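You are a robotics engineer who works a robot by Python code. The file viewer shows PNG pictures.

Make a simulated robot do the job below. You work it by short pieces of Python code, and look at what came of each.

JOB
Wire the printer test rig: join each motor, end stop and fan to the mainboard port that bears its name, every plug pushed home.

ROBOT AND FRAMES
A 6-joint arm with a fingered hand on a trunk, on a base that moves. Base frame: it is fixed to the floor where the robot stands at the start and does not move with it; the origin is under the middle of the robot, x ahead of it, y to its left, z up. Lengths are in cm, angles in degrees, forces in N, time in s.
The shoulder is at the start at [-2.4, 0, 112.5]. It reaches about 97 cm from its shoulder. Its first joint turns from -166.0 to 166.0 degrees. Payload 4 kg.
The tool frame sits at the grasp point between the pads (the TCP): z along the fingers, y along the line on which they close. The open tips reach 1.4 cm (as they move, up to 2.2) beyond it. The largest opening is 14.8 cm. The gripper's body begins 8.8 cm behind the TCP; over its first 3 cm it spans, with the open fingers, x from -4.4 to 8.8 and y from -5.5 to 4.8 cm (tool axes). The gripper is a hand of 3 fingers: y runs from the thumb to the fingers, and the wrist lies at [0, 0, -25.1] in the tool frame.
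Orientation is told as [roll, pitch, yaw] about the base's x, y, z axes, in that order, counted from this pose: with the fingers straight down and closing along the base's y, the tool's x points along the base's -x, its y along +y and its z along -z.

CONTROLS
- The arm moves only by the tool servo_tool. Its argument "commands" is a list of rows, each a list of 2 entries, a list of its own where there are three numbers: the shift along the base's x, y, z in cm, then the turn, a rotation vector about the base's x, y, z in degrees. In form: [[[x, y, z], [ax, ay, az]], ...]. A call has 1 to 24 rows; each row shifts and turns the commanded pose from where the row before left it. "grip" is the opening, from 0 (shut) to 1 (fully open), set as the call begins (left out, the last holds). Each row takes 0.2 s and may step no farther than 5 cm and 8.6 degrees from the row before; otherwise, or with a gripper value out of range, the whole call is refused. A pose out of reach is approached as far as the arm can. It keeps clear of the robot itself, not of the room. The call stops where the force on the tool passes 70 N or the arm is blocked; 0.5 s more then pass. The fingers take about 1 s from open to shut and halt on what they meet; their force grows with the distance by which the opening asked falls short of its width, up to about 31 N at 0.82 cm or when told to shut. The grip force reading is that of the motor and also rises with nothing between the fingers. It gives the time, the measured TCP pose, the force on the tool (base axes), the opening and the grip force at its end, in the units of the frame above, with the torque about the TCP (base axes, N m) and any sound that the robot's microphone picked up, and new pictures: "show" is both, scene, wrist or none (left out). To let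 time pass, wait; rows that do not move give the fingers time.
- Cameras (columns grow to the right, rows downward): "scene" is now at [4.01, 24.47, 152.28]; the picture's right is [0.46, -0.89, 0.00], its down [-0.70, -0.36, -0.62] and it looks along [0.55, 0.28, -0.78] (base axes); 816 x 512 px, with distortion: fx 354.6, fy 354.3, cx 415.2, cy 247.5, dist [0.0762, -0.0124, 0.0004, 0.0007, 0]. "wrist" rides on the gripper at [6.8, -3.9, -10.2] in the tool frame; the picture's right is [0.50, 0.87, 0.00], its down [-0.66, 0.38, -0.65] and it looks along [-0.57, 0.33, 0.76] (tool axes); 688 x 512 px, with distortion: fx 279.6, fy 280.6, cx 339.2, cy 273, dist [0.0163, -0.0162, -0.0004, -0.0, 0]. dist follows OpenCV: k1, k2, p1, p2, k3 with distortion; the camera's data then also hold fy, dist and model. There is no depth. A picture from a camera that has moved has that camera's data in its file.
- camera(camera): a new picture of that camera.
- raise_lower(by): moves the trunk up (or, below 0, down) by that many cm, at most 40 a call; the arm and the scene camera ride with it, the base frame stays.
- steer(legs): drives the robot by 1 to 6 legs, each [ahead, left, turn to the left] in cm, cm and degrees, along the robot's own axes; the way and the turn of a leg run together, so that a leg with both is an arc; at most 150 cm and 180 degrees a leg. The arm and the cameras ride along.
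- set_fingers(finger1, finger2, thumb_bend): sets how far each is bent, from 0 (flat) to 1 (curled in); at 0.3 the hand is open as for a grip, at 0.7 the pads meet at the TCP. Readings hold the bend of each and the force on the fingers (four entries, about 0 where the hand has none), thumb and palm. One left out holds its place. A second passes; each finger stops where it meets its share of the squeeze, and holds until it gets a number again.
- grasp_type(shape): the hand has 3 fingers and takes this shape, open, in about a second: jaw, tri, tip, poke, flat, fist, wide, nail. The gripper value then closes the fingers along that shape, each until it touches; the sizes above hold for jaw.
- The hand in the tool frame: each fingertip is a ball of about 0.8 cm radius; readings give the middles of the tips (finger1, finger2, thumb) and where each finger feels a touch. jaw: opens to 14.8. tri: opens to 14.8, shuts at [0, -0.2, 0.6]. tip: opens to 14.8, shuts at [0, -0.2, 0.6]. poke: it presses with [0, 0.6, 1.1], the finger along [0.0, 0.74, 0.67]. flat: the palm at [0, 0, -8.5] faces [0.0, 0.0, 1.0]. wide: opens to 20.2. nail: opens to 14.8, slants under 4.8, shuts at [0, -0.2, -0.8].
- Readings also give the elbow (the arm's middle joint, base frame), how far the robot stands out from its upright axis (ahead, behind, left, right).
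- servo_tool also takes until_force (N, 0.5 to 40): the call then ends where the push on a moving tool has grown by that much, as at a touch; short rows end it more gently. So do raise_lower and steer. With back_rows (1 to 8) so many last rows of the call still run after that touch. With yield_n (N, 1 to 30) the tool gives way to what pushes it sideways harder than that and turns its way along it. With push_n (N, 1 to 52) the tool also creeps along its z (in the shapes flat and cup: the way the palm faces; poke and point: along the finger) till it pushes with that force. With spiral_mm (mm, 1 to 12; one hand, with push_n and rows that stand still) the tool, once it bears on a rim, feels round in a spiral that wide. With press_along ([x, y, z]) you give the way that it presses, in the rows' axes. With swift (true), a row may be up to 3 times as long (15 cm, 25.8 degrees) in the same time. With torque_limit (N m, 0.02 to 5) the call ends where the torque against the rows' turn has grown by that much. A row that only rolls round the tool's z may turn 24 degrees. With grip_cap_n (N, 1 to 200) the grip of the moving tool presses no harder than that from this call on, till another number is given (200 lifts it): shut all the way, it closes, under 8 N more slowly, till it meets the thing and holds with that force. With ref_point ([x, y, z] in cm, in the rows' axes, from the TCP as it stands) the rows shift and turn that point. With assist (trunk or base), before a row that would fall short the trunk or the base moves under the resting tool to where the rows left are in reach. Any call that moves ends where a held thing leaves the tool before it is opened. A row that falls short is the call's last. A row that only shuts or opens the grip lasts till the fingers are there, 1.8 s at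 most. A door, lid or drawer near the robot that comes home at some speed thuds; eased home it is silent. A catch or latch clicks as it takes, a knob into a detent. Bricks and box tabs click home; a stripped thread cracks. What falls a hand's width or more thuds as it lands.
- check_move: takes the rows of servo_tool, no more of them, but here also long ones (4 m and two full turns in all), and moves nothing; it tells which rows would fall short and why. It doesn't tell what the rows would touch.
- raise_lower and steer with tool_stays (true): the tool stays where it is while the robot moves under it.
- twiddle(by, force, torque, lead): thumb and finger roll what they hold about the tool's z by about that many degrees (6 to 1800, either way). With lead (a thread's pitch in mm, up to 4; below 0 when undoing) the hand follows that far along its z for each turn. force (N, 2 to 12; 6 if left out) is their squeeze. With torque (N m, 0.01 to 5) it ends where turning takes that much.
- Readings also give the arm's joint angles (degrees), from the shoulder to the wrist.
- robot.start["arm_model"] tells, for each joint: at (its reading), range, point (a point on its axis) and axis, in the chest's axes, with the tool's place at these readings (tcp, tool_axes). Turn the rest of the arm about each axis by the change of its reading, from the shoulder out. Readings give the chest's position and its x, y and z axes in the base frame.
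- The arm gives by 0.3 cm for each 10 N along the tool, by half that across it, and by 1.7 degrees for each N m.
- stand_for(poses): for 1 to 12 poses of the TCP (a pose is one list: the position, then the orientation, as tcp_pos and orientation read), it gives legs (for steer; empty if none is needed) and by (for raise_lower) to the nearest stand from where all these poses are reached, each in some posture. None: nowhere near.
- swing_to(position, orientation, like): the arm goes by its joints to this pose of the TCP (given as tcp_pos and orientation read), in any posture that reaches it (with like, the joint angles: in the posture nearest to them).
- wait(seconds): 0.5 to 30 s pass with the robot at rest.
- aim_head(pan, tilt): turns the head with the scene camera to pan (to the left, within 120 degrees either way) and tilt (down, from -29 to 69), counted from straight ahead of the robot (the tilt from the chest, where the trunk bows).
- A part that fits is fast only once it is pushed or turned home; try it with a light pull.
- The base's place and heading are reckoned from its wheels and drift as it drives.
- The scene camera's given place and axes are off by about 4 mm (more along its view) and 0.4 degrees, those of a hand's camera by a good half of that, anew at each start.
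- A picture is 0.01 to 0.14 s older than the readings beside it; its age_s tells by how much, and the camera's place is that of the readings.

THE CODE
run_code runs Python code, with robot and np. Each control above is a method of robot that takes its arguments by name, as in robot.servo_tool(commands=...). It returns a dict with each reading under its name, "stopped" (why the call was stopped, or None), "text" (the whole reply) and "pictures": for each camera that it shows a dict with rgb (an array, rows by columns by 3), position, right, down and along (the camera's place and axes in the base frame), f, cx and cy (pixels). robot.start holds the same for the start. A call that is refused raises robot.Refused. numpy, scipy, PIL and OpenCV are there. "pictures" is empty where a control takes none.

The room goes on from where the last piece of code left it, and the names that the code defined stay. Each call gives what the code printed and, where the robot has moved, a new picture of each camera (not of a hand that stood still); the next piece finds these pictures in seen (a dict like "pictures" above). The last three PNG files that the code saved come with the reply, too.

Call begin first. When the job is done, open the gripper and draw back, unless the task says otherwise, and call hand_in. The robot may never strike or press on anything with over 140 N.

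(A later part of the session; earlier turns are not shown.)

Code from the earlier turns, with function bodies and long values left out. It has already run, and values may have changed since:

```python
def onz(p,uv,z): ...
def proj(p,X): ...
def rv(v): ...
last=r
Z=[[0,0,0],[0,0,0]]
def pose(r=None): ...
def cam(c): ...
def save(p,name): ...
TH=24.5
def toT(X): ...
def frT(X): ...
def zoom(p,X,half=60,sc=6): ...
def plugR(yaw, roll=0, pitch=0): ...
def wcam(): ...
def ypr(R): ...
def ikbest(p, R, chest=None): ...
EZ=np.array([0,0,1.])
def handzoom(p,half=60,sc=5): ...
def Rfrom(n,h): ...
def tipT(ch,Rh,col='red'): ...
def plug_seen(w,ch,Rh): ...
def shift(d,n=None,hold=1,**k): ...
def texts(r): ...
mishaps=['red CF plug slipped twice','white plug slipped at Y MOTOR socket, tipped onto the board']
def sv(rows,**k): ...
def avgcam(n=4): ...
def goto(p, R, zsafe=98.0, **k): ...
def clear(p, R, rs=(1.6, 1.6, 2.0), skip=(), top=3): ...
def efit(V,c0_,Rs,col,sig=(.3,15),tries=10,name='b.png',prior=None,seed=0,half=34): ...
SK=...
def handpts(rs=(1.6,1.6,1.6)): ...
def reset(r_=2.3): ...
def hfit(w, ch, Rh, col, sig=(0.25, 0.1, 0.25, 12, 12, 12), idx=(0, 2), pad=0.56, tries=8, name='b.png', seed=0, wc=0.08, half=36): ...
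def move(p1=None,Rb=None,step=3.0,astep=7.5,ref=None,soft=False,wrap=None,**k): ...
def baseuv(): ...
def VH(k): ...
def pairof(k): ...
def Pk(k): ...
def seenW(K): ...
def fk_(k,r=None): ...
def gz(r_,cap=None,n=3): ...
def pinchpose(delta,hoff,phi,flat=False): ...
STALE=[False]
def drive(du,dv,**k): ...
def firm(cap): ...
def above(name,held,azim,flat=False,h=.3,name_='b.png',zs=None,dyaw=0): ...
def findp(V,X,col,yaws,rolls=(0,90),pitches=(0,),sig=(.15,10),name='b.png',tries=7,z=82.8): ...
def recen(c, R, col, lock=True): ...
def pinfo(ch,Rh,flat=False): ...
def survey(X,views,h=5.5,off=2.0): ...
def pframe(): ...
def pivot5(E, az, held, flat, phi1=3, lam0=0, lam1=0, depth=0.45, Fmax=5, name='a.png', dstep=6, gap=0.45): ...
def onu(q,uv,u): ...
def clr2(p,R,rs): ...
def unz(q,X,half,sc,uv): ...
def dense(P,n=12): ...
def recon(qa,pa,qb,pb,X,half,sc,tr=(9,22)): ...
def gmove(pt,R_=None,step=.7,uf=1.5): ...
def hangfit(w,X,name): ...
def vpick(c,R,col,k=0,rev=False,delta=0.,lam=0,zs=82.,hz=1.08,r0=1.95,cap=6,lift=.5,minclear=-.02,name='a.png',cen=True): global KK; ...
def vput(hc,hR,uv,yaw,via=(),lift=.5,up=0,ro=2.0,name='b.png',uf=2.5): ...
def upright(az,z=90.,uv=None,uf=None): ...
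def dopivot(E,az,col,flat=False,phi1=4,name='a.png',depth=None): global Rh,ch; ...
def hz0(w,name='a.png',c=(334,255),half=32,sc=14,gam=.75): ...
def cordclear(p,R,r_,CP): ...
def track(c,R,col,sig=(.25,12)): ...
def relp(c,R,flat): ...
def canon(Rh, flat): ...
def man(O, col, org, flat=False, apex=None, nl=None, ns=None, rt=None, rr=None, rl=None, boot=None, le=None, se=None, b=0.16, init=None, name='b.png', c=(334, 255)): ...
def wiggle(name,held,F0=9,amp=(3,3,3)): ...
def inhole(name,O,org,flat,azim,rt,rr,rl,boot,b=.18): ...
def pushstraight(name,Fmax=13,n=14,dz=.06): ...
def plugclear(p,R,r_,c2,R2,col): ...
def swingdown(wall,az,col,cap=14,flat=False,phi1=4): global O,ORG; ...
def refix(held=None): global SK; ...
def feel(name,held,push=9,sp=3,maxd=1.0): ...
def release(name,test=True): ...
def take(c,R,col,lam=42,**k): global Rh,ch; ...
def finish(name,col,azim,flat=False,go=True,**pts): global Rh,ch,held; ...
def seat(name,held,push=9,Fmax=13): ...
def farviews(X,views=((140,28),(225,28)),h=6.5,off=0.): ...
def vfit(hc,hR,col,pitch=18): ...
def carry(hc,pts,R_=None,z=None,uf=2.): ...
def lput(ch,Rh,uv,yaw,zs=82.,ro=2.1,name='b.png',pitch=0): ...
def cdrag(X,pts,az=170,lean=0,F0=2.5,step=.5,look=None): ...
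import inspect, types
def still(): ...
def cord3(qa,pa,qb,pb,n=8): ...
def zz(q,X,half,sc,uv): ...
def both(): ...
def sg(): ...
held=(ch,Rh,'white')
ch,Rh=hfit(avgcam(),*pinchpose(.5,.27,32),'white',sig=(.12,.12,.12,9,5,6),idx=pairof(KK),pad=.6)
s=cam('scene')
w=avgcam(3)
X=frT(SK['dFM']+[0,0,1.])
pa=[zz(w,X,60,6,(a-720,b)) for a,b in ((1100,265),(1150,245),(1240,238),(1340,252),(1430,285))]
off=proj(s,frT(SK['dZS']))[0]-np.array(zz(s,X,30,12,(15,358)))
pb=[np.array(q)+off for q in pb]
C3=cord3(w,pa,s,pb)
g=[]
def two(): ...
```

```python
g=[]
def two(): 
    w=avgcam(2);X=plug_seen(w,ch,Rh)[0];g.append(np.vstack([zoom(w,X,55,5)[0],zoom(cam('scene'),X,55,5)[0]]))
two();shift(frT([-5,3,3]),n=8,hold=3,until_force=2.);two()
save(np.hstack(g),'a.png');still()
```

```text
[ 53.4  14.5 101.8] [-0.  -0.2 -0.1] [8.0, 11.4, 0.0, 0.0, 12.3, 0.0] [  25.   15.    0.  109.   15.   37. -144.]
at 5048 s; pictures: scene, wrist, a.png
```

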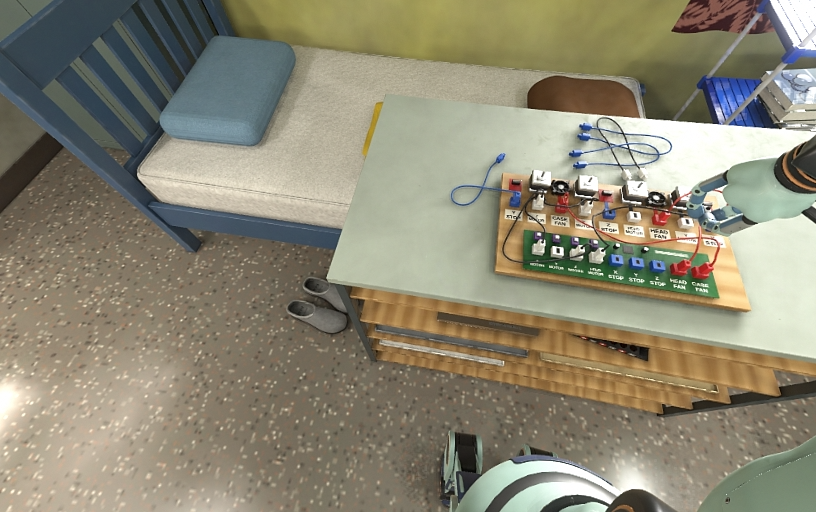

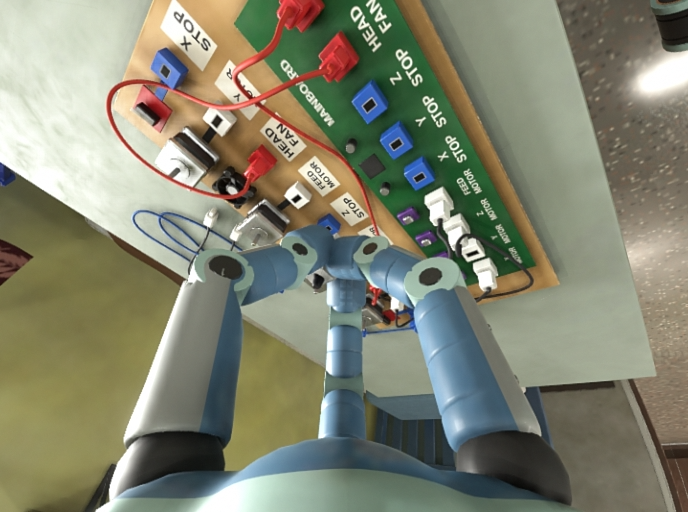

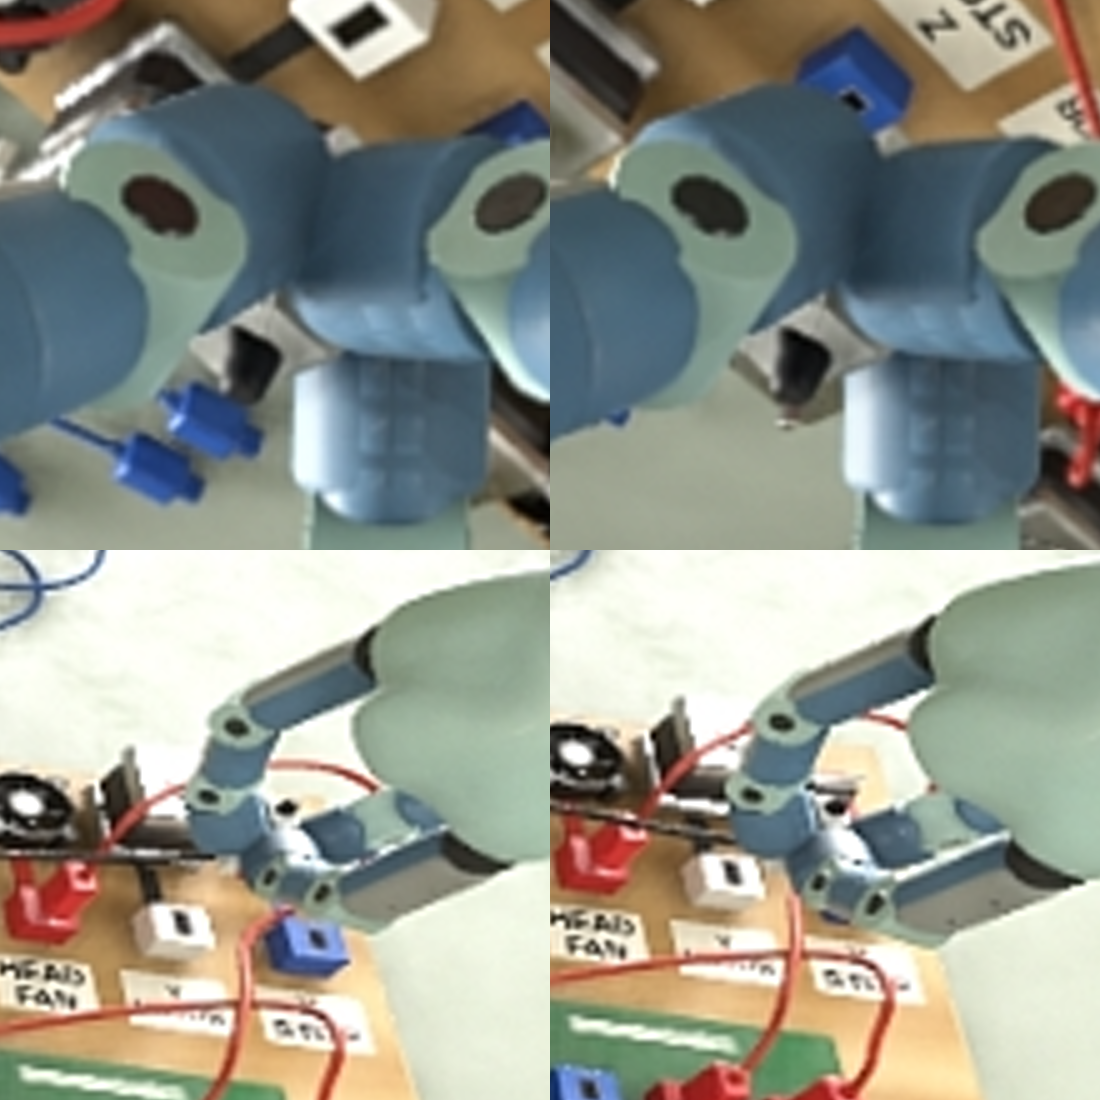

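```python
Ri=pose()[1];K=tipT(ch,Rh,'white');g=[]
for d in ([-8,-.3,5],[-5,-.3,1.2],[-2.5,0,.7],[0,0,.7]):
    print(clear(frT(SK['dFM']+d)-Ri@K,Ri,(.5,1.3,1.2),top=1));move(frT(SK['dFM']+d)-Ri@K,Ri,step=.8,wrap=0,until_force=2.);sv([Z]*3)
    if d[2]<2: two()
w=above('dFM',held,180);two();save(np.hstack(g[1:]),'a.png')
```

```text
[(5.72, 'pYS', 'f10')]
[(3.01, 'pcb', 'f10')]
[(2.55, 'dFM', 'f20')]
[(1.77, 'dFM', 'f10')]
tip-hole [ 0.04 -0.03  0.2 ] tilt [-0.2  0. ] twist 0.1 F [-0.1 -0.1  0. ]
at 5062 s; pictures: scene, wrist, b.png, a.png
```

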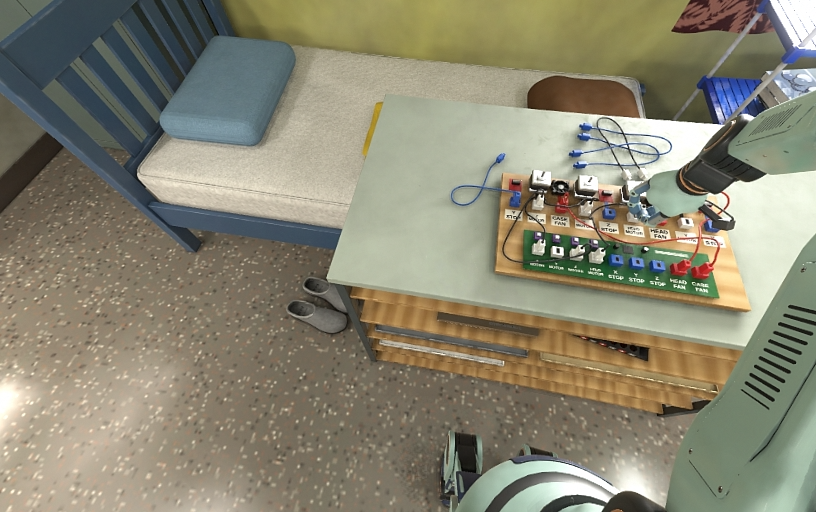

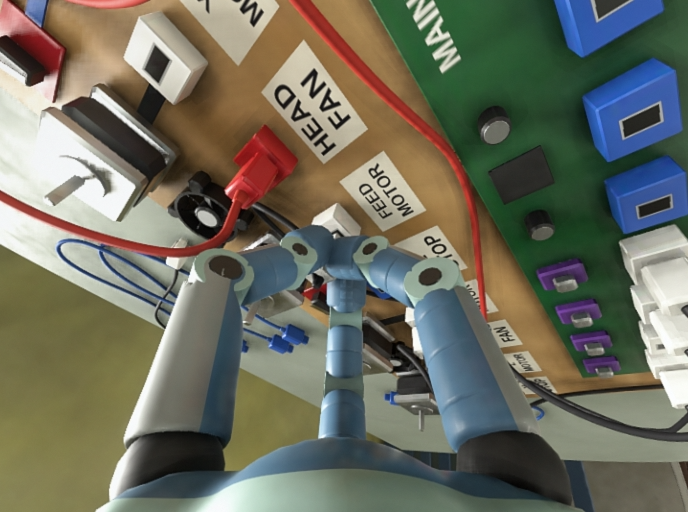

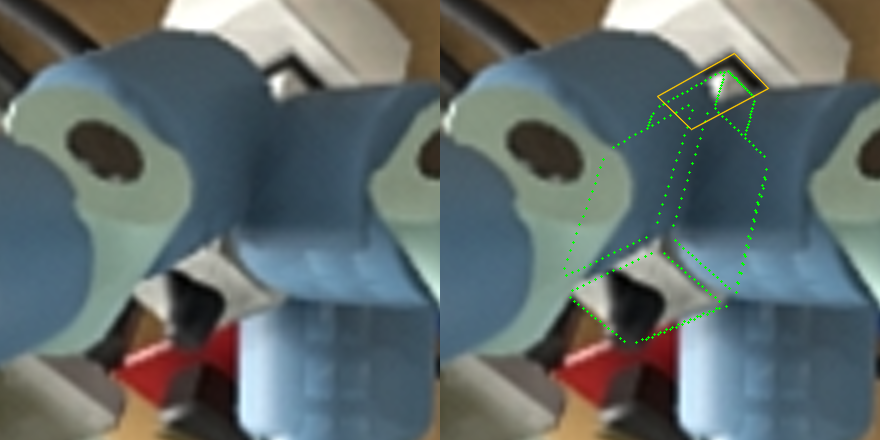

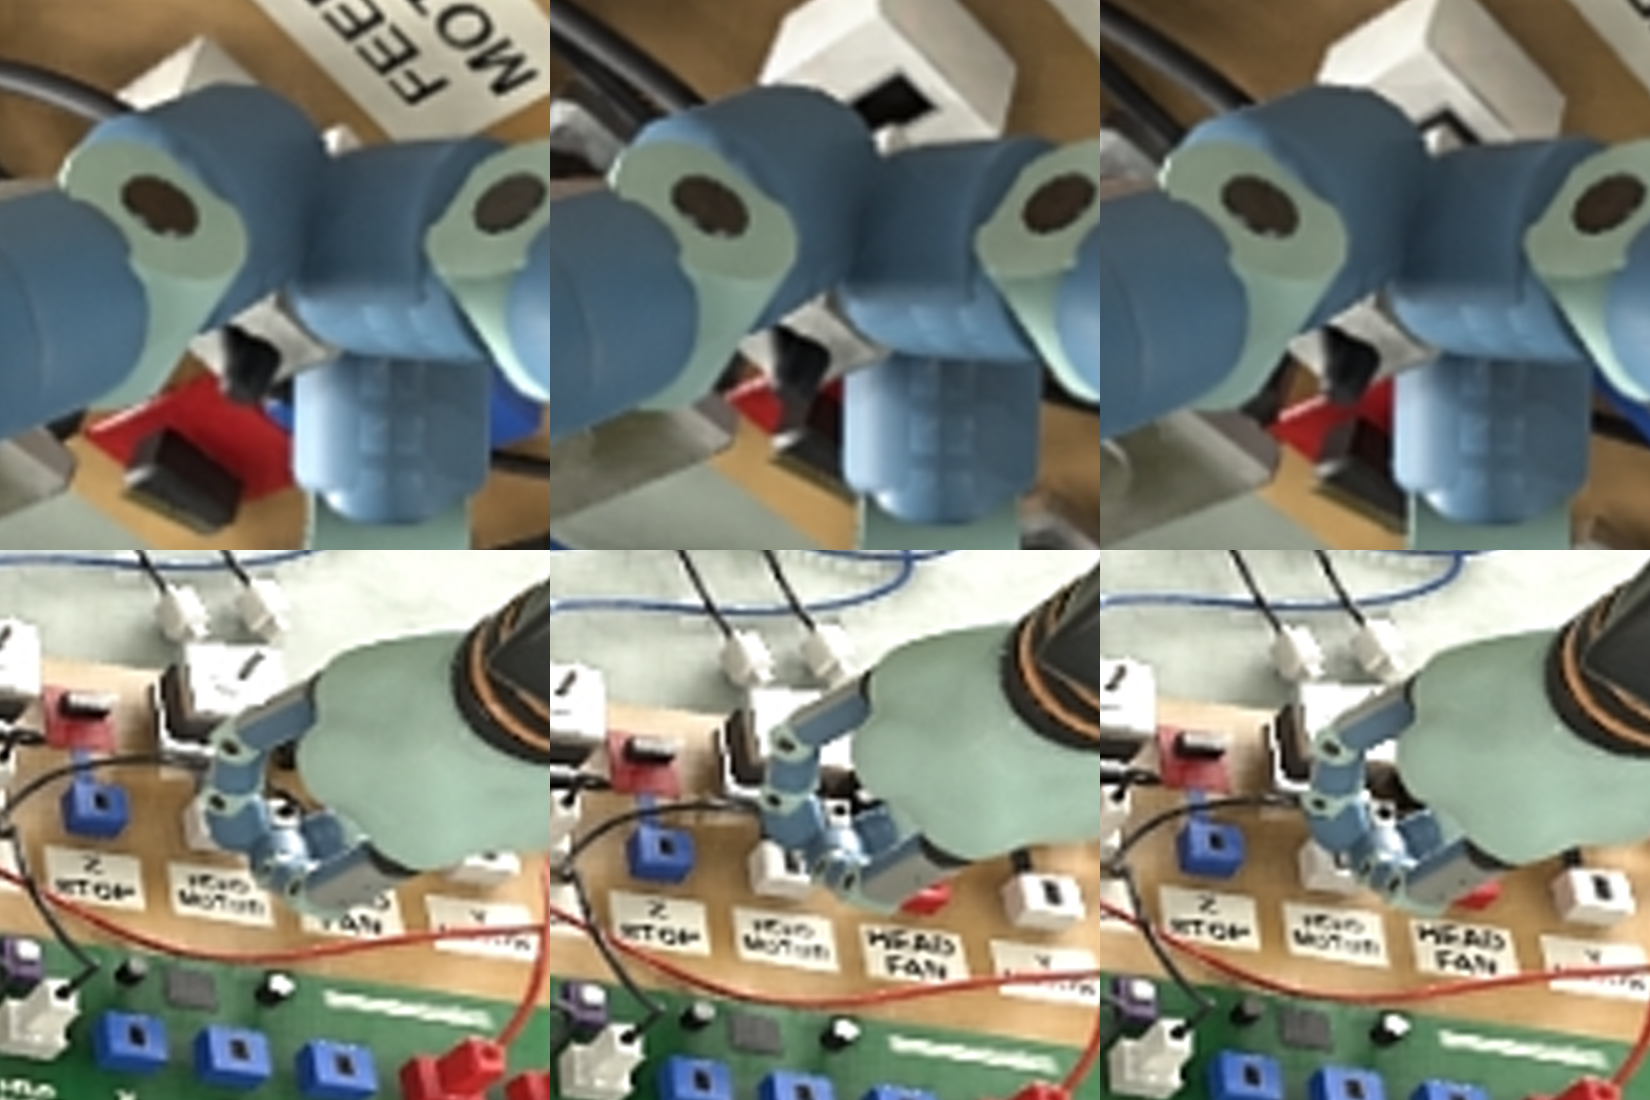

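```python
print(seat('dFM',held))
```

```text
Traceback (most recent call last):
  File "code526", line 1, in <module>
    print(seat('dFM',held))
          ~~~~^^^^^^^^^^^^
  File "code452", line 3, in seat
    ch,Rh,col=held;K=tipT(ch,Rh,col);e=feel(name,held,push=push);sn=SNAP[0];e3=toT(pose()[1]@VH(KK)[:,0]);e3[2]=0;e3=unit(e3)
                                       ~~~~^^^^^^^^^^^^^^^^^^^^^
  File "code444", line 18, in feel
    F=stp([0,0,-.08],3)
  File "code199", line 11, in stp
    if r['stopped']: raise Halt(r['stopped'])
                     ^^^^^^^^^^^^^^^^^^^^^^^^
Halt: stopped in row 4: the held thing left the tool; the commanded pose is now the measured one
at 5070 s; pictures: scene, wrist
```

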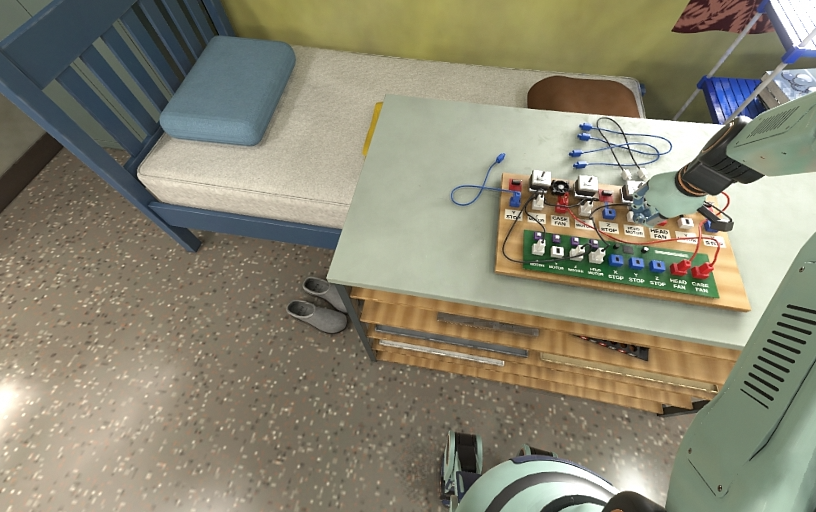

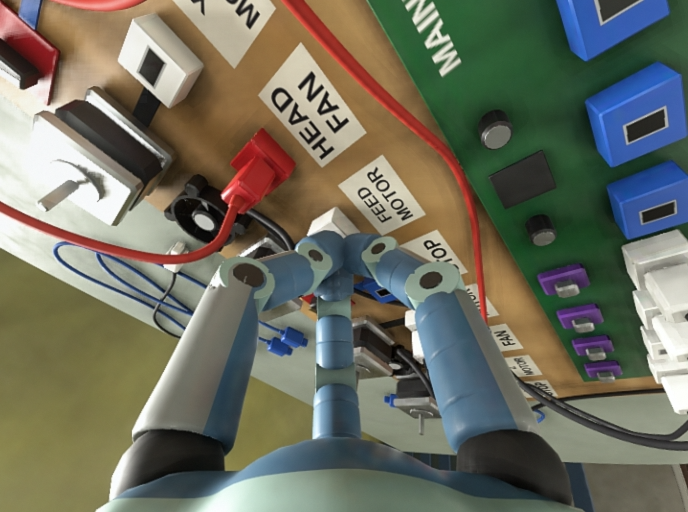

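```python
mishaps.append('white FM plug squeezed out of the fingers at the device socket')
print(toT(seenW(K))-SK['dFM'],last['finger forces'],texts(last));g=[]
w0=avgcam(2);shift(frT([-.3,0,1.]),n=3,hold=1);shift([0,0,3],n=4,hold=2);w=avgcam(3);s=cam('scene');X=frT(SK['dFM']+[1,0,.5])
save(np.hstack([zoom(w0,X,60,4)[0],zoom(w,X,60,4)[0],zoom(s,X,30,8)[0]]),'a.png')
```

```text
[ 0.16 -0.05 -0.15] [0.0, 0.0, 0.0, 0.0, 0.0, 0.0] ['stopped in row 4: the held thing left the tool; the commanded pose is now the measured one']
at 5072 s; pictures: scene, wrist, a.png
```

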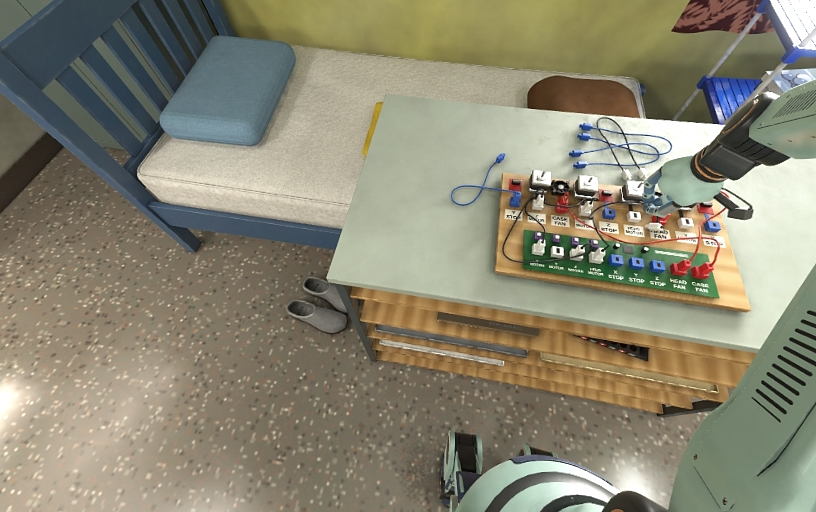

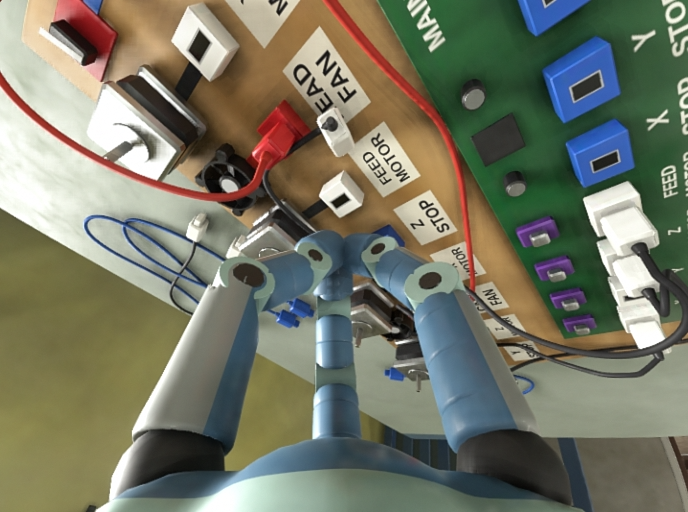

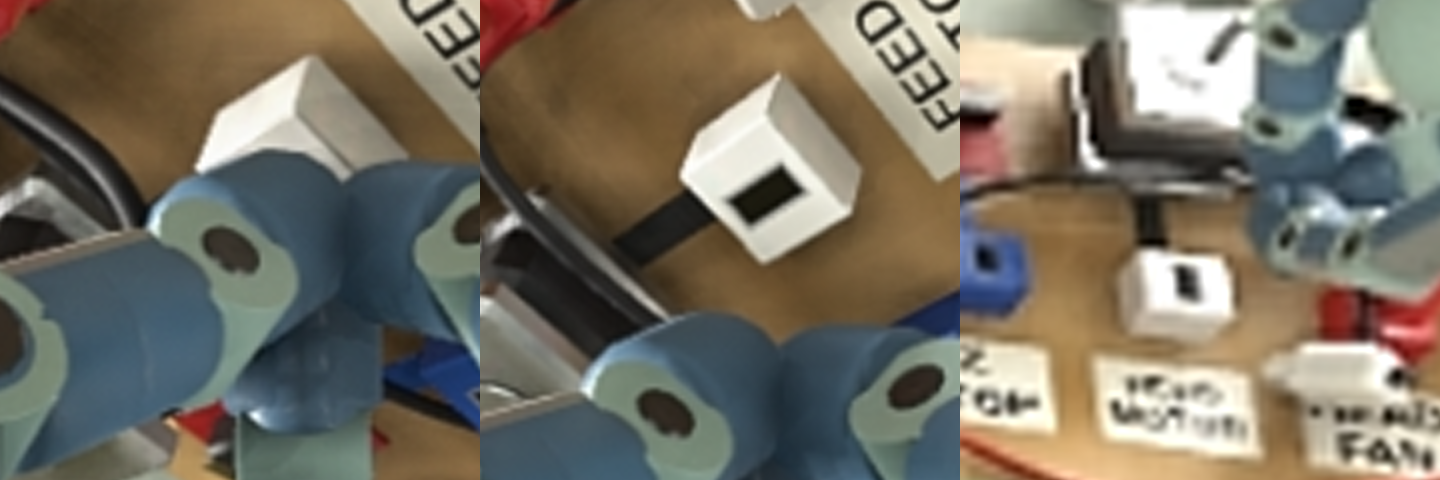

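```python
X=onz(w,[336,132],84.6);print(toT(X));shift([0,0,2],n=2);reset(2.8)
V=farviews(X,views=((215,15),(130,15)),h=7.5,off=1.5)
c,R=findp(V,X,'white',(80,100),rolls=(0,90),z=84.6);print(toT(c).round(2),ypr(R).round());refix();print(SK['dHF'].round(2))
save(np.hstack([zoom(q,c,130,3)[0] for q in V]),'a.png')
```

```text
[63.05 12.28 84.6 ]
efit [(-47, [63.18, 12.43, 84.44], [87.0, -11.0, -14.0]), (-36, [62.82, 12.35, 84.73], [78.0, 13.0, 85.0]), (-35, [62.81, 12.32, 84.81], [75.0, 12.0, 84.0])]
[63.18 12.43 84.44] [ 87. -11. -14.]
[65.51 10.51 85.1 ]
at 5082 s; pictures: scene, wrist, b.png, a.png
```

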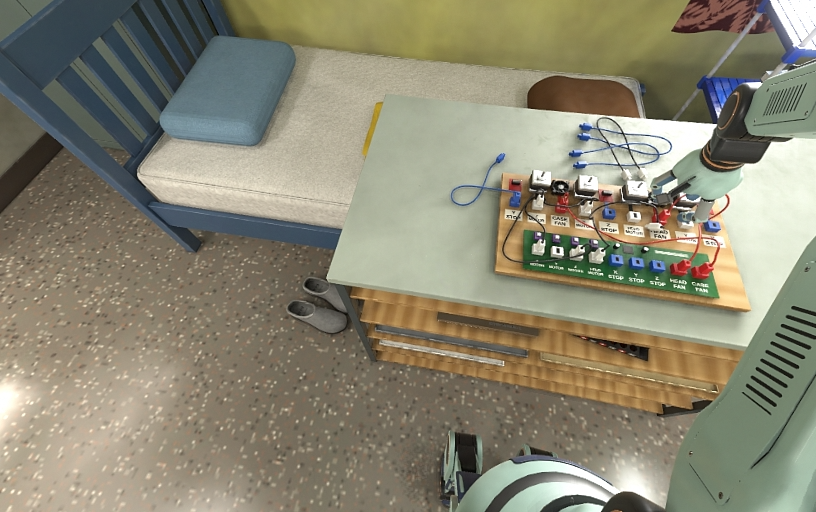

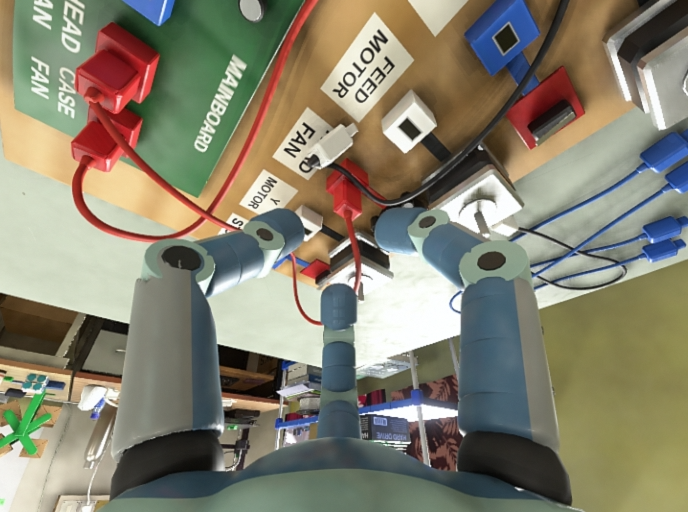

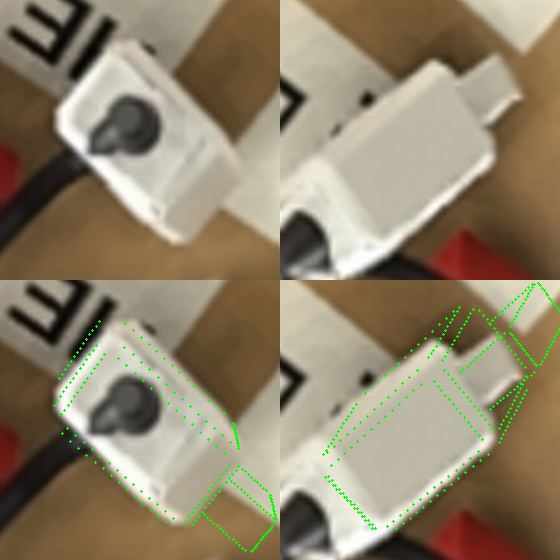

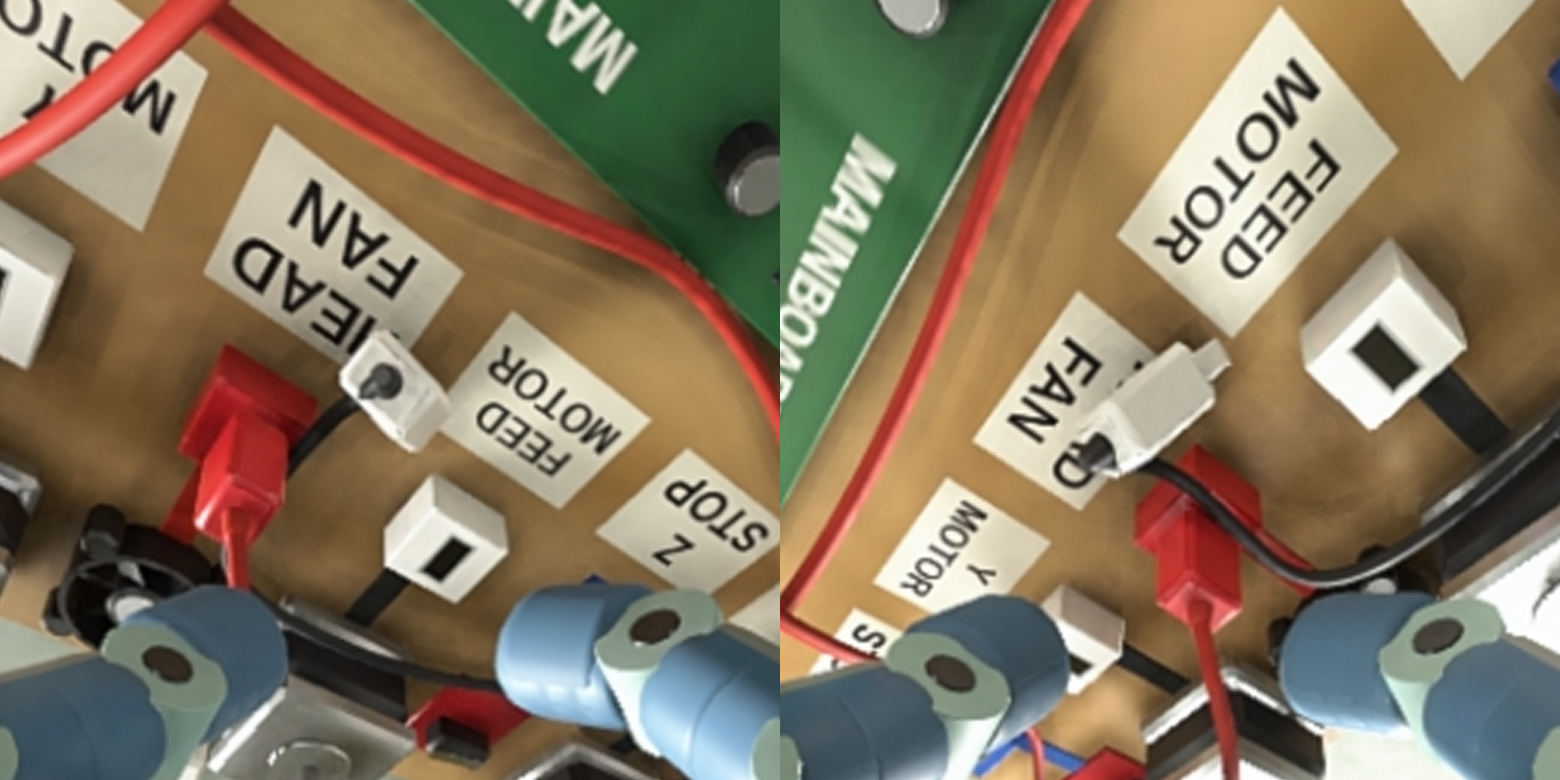

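```python
c,R=efit(V,frT([63.,12.2,85.1]),[plugR(TH+y,r_,p_) for y in (80,95) for r_ in (-15,10) for p_ in (25,42)],'white',sig=(.2,10),tries=6,name='b.png',half=30);print(toT(c).round(2),ypr(R).round(),toT(R.T).round(2).tolist())
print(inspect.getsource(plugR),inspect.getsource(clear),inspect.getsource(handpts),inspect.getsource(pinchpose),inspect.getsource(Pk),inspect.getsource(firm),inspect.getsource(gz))
```

```text
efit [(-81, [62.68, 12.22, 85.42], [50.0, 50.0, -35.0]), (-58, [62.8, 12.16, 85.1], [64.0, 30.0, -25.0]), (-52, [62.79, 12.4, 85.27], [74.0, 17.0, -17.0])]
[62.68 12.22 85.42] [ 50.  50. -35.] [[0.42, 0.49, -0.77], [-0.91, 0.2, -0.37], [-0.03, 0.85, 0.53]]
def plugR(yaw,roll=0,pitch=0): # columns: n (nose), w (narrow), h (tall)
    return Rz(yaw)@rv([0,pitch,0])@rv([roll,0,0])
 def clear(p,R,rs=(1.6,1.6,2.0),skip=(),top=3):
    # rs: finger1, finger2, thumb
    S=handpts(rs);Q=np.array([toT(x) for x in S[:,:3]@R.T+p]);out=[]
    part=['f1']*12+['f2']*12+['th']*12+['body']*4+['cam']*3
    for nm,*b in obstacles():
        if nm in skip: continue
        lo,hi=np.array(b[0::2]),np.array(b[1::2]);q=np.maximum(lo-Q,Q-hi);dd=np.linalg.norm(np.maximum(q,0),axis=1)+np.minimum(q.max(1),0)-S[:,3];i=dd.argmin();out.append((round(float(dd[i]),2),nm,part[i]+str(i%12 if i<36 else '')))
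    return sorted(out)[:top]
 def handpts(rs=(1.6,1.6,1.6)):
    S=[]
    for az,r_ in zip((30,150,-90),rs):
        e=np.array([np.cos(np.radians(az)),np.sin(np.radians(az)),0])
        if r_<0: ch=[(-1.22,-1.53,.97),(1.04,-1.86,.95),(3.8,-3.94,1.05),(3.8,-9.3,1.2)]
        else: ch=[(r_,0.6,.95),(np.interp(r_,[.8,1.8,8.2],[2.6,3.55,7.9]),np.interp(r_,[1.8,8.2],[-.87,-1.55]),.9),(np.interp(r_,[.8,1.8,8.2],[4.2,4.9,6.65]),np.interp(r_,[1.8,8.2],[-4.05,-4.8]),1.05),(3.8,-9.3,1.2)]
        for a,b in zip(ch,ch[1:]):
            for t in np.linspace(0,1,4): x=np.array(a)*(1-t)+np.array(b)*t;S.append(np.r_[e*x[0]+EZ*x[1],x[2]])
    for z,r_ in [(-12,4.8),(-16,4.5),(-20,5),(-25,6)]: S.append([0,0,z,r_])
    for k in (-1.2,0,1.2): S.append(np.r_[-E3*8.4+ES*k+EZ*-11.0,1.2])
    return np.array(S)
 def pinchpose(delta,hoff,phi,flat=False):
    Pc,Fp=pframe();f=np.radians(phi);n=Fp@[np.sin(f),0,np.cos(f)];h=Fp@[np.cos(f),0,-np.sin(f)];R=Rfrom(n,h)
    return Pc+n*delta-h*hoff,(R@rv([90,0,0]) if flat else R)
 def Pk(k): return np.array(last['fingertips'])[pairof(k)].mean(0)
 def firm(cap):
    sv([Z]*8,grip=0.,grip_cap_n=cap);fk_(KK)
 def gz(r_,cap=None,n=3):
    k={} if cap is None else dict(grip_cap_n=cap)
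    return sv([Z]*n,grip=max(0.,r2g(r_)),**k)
at 5082 s; pictures: b.png
```

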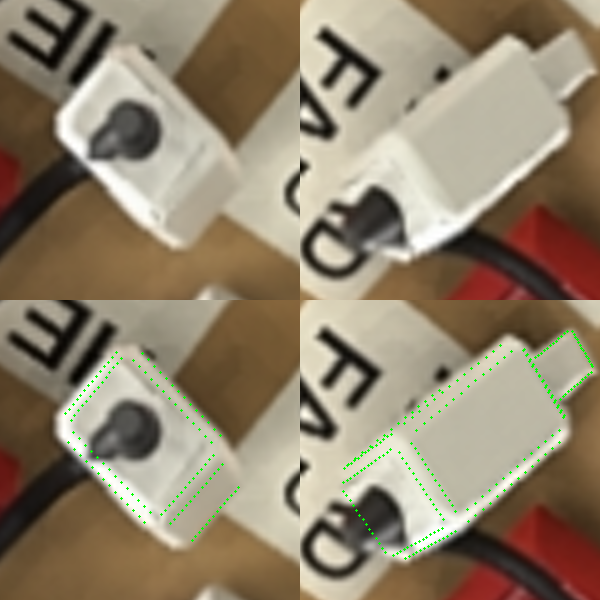

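```python
def fpose(c,R,phi,delta,hoff,k=0):
    # hand pose that puts the plug into the usual place in the grip
    H=VH(k);e3=H[:,0];f=np.radians(phi);n=e3*np.sin(f)+EZ*np.cos(f);h=e3*np.cos(f)-EZ*np.sin(f);Rh_=Rfrom(n,h);Rg=R@Rh_.T;P=c-R[:,0]*delta+R[:,2]*hoff;return P-Rg@(-e3*.66+EZ*.55),Rg
for phi in (30,40,50,60):
  for de,ho in ((.45,.2),(.3,.25)):
    p_,R_=fpose(c,R,phi,de,ho);print(phi,de,toT(R_[:,2]).round(2),ikbest(p_,R_)[0],clear(p_,R_,(1.8,1.75,1.75)),plugclear(p_,R_,1.75,c,R,'white'))
pa=[zz(V[0],frT([63.18,12.43,84.44]),130,3,q) for q in ((367,391),(345,412),(318,437),(295,465))];pb=[zz(V[1],frT([63.18,12.43,84.44]),130,3,(a-780,b)) for a,b in ((1110,468),(1150,466),(1185,482),(1220,512),(1260,552),(1300,577))]
print(cord3(V[0],pa,V[1],pb)[::4].round(2))
```

```text
30 0.45 [ 0.37 -0.   -0.93] [ 23.  39.   0.  99.  38.  18. -75.] [(-0.4, 'dHFplug', 'f22'), (0.5, 'board', 'th0'), (0.5, 'dHF', 'f20')] (-0.02, 12)
30 0.3 [ 0.37 -0.   -0.93] [ 23.  39.   0.  99.  38.  18. -75.] [(-0.5, 'dHFplug', 'f22'), (0.42, 'board', 'th0'), (0.42, 'dHF', 'f20')] (-0.02, 12)
40 0.45 [ 0.33 -0.17 -0.93] [ 18.  38.   0. 100.  -6.  12. -28.] [(-0.31, 'dHFplug', 'f22'), (0.54, 'board', 'th0'), (0.54, 'dHF', 'f20')] (-0.02, 12)
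40 0.3 [ 0.33 -0.17 -0.93] [ 18.  38.   0. 100.  -7.  12. -28.] [(-0.41, 'dHFplug', 'f22'), (0.45, 'board', 'th0'), (0.45, 'dHF', 'f20')] (-0.02, 12)
50 0.45 [ 0.29 -0.34 -0.9 ] [ 13.  39.   0. 100. -50.  18.  18.] [(-0.22, 'dHFplug', 'f22'), (0.38, 'dFM', 'f10'), (0.46, 'board', 'f10')] (-0.02, 24)
50 0.3 [ 0.29 -0.34 -0.9 ] [ 13.  39.   0. 100. -50.  18.  19.] [(-0.29, 'dHFplug', 'f22'), (0.29, 'dFM', 'f10'), (0.37, 'board', 'f10')] (-0.02, 24)
60 0.45 [ 0.23 -0.49 -0.84] [  9.  42.   0.  98. -64.  29.  36.] [(-0.14, 'dHFplug', 'f21'), (0.05, 'dFM', 'f13'), (0.09, 'board', 'f10')] (-0.07, 0)
60 0.3 [ 0.23 -0.49 -0.84] [  9.  42.   0.  98. -64.  29.  36.] [(-0.15, 'dHFplug', 'f22'), (-0.03, 'dFM', 'f13'), (0.0, 'board', 'f10')] (-0.02, 12)
[[62.53 11.39 86.34  0.01]
 [63.04 11.47 85.91  0.03]
 [63.49 11.51 85.59  0.01]
 [63.95 11.5  85.41  0.  ]
 [64.44 11.47 85.25  0.02]
 [64.84 11.44 85.25  0.  ]]
at 5082 s; pictures: none, as the robot has not moved
```

```python
out=[]
for phi in (40,46,52):
  for tw in (-18,-12,-6,0,6,12,18):
    for ro in (-12,-6,0,6,12):
      for sh in (0,.15):
        p_,R_=fpose(c,R,phi,.45,.22);P=p_+R_@(-VH(0)[:,0]*.66+EZ*.55);Q=rv(R[:,0]*tw)@rv(R[:,2]*ro);R2=Q@R_;p2=P+Q@(p_-P)+R[:,1]*sh
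        out.append((min(clear(p2+R2[:,2]*-d,R2,(1.8,1.8,1.8),top=1)[0] for d in (0,1,2)),phi,tw,ro,sh,plugclear(p2,R2,1.8,c,R,'white')[0]))
out.sort(key=lambda x:-(min(x[0][0],.25)-.01*abs(x[2])-.012*abs(x[3])+min(x[5],0)*.5));print(*out[:12],sep='\n')
```

```text
((0.3, 'dHFplug', 'f21'), 46, -18, 0, 0.15, -0.14)
((0.18, 'dHFplug', 'f21'), 52, -12, 0, 0.15, -0.12)
((0.24, 'dHFplug', 'f21'), 40, -18, 0, 0.15, -0.14)
((0.26, 'board', 'th0'), 52, -12, -6, 0.15, -0.15)
((0.19, 'board', 'f10'), 52, -18, 0, 0, -0.11)
((0.19, 'dHFplug', 'f21'), 46, 0, -12, 0.15, -0.19)
((0.19, 'dHFplug', 'f21'), 46, -18, 0, 0, -0.12)
((0.13, 'dHFplug', 'f21'), 46, -12, 0, 0.15, -0.12)
((0.25, 'board', 'th0'), 52, -18, -6, 0, -0.1)
((0.21, 'dHFplug', 'f21'), 46, -12, -6, 0.15, -0.14)
((0.18, 'dHFplug', 'f21'), 40, 0, -12, 0.15, -0.18)
((0.25, 'board', 'f10'), 46, -18, 6, 0.15, -0.13)
at 5082 s; pictures: none, as the robot has not moved
```

```python
def fp2(c,R):
    p_,R_=fpose(c,R,50,.45,.2);P=p_+R_@(-VH(0)[:,0]*.66+EZ*.55);Q=rv(R[:,0]*-12);return P+Q@(p_-P)+R[:,1]*.12,Q@R_
S0=SK['dHF'].copy();bu,bv=baseuv();shift([0,0,2],n=2);drive(8-bu,12-bv,tool_stays=True)
V=farviews(c,views=((215,15),(130,15)),h=7,off=1.5);refix();print(STALE,SK['dHF']-S0)
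c,R=efit(V,c+frT(SK['dHF']-S0),[R],'white',sig=(.12,6),tries=8,name='b.png',half=30);print(toT(c).round(2),ypr(R).round())
p_,R_=fp2(c,R);print(ikbest(p_,R_),clear(p_,R_,(1.8,)*3));KK=0;gz(2.4,200);gz(1.8)
goto(p_-R_[:,2]*4+[0,0,1],R_);move(p_-R_[:,2]*2.2,R_,step=.7);sv([Z]*3)
c2,R2,im=recen(c,R,'white');save(im,'a.png')
```

```text
base [ 7.94 12.86] 24.4 None
[False] [ 0.05  0.33 -0.01]
efit [(-77, [62.72, 12.54, 85.41], [48.0, 49.0, -38.0]), (-73, [62.78, 12.54, 85.36], [50.0, 48.0, -39.0]), (-73, [62.71, 12.54, 85.42], [50.0, 50.0, -36.0])]
[62.72 12.54 85.41] [ 48.  49. -38.]
(array([-12.,  37.,   0., 112., -95.,  28.,  76.]), True) [(0.21, 'dHFplug', 'f21'), (0.27, 'board', 'f10'), (0.57, 'pcb', 'th3')]
recen [ 0.17 -0.15] -1.4 -19.8
at 5099 s; pictures: scene, wrist, b.png, a.png
```

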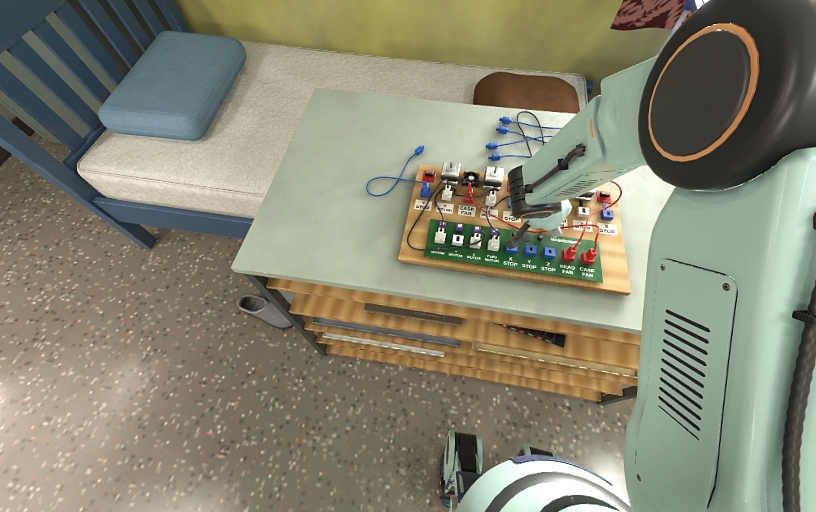

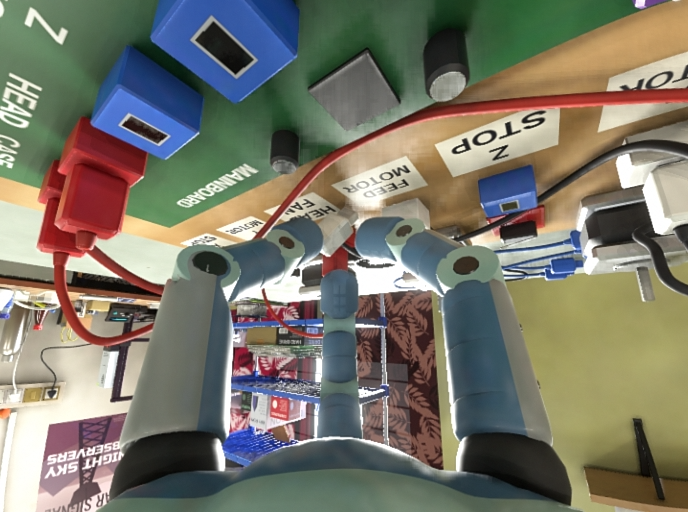

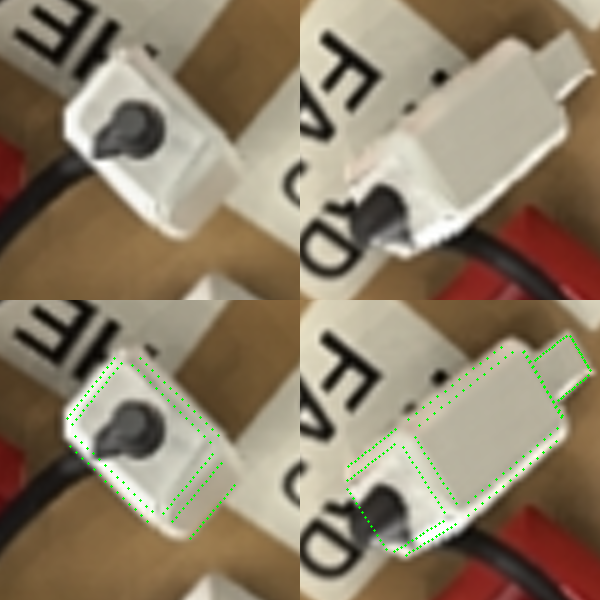

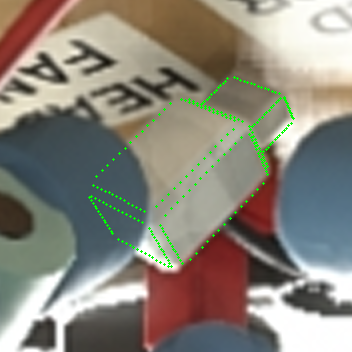

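```python
p_,R_=fp2(c2,R2);K=-VH(0)[:,0]*.66+EZ*.55;P=p_+R_@K;z_=pose()[1][:,2]
shift(P-z_*1.6-seenW(K),n=2,hold=2);r=shift(P-z_*.6-seenW(K),n=4,hold=2,until_force=1.5);g=[handzoom(wcam(),44,4)];r=shift(P-seenW(K),n=3,hold=3,until_force=1.5);print(r['stopped'],toT(seenW(K)-P).round(2));fk_(0);g.append(handzoom(wcam(),44,4))
save(np.hstack(g),'a.png');c3,R3,im=recen(c2,R2,'white');save(im,'b.png');print(((seenW(K)-c3)@R3).round(2))
```

```text
None [-0.06 -0.08 -0.11]
tips [[1.77, 0.02, 0.69], [-0.92, 1.53, 0.54], [-0.88, -1.63, 0.65]] touch [] ff [0.0, 0.0, 0.1] gf 0.0 F [-0.4  0.1  0. ]
recen [-0.3   0.02] 0.4 -24.0
[-0.3  -0.08  0.05]
at 5103 s; pictures: scene, wrist, a.png, b.png
```

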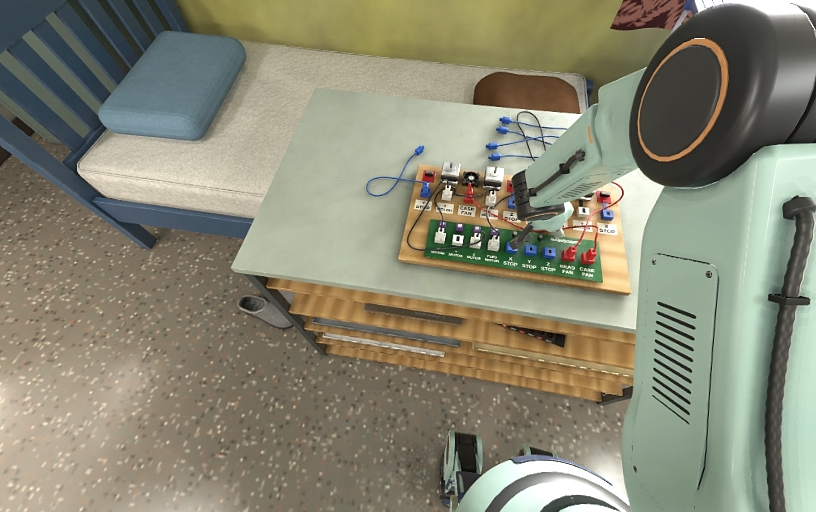

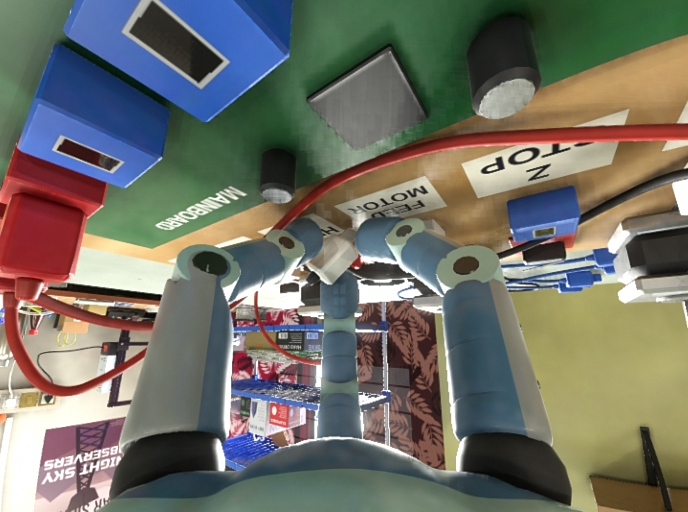

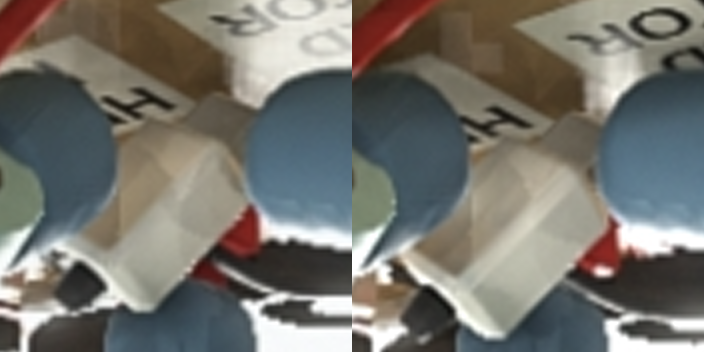

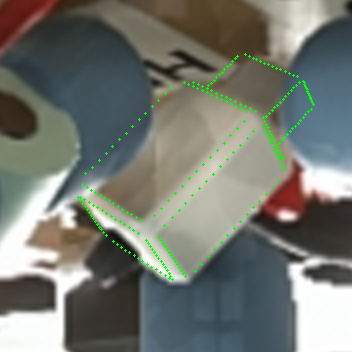

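```python
shift(-z_*.2,n=2,hold=3);g=[handzoom(wcam(),44,4)];gz(1.6,6,4)
sv([Z]*9,grip=0.,grip_cap_n=7);fk_(0);g.append(handzoom(wcam(),44,4))
r=shift(frT([-.8,.8,1.2]),n=8,hold=3,until_force=2.);print(r['stopped']);fk_(0);g.append(handzoom(wcam(),44,4));save(np.hstack(g),'a.png')
ch,Rh=pinchpose(.45,.25,46);ch,Rh=hfit(avgcam(),ch,Rh,'white',sig=(.15,.15,.15,8,8,8),idx=pairof(KK),pad=.6);print(np.round(pinfo(ch,Rh),2))
```

```text
tips [[1.16, 0.0, 0.32], [-0.57, 1.3, 0.41], [-0.64, -1.09, 0.44]] touch [[0.85, 0.21, 0.97], [-0.67, 0.63, 0.35], [-0.74, -0.51, 0.47]] ff [3.7, 4.0, 5.0] gf 7.0 F [0.1 0.1 0.1]
None
tips [[1.16, 0.0, 0.32], [-0.57, 1.3, 0.41], [-0.64, -1.09, 0.44]] touch [[0.8, 0.22, 0.96], [-0.67, 0.72, 0.47], [-0.6, -0.54, 0.53]] ff [3.7, 4.1, 5.1] gf 7.0 F [-0.3  0.2 -0.1]
-15.4 {'c': [-0.35, 0.06, 0.94], 'phi': 38.3, 'yaw': -3.4, 'roll': 0.2}
-14.7 {'c': [-0.39, 0.11, 1.05], 'phi': 38.2, 'yaw': -2.8, 'roll': 1.6}
-10.5 {'c': [-0.4, 0.1, 1.11], 'phi': 37.2, 'yaw': -0.7, 'roll': -2.0}
pinch in plug [[-0.63, -1.2, 0.16], [-0.5, 1.18, 0.08]]
[ 0.56  0.12 38.43]
at 5109 s; pictures: scene, wrist, a.png, b.png
```

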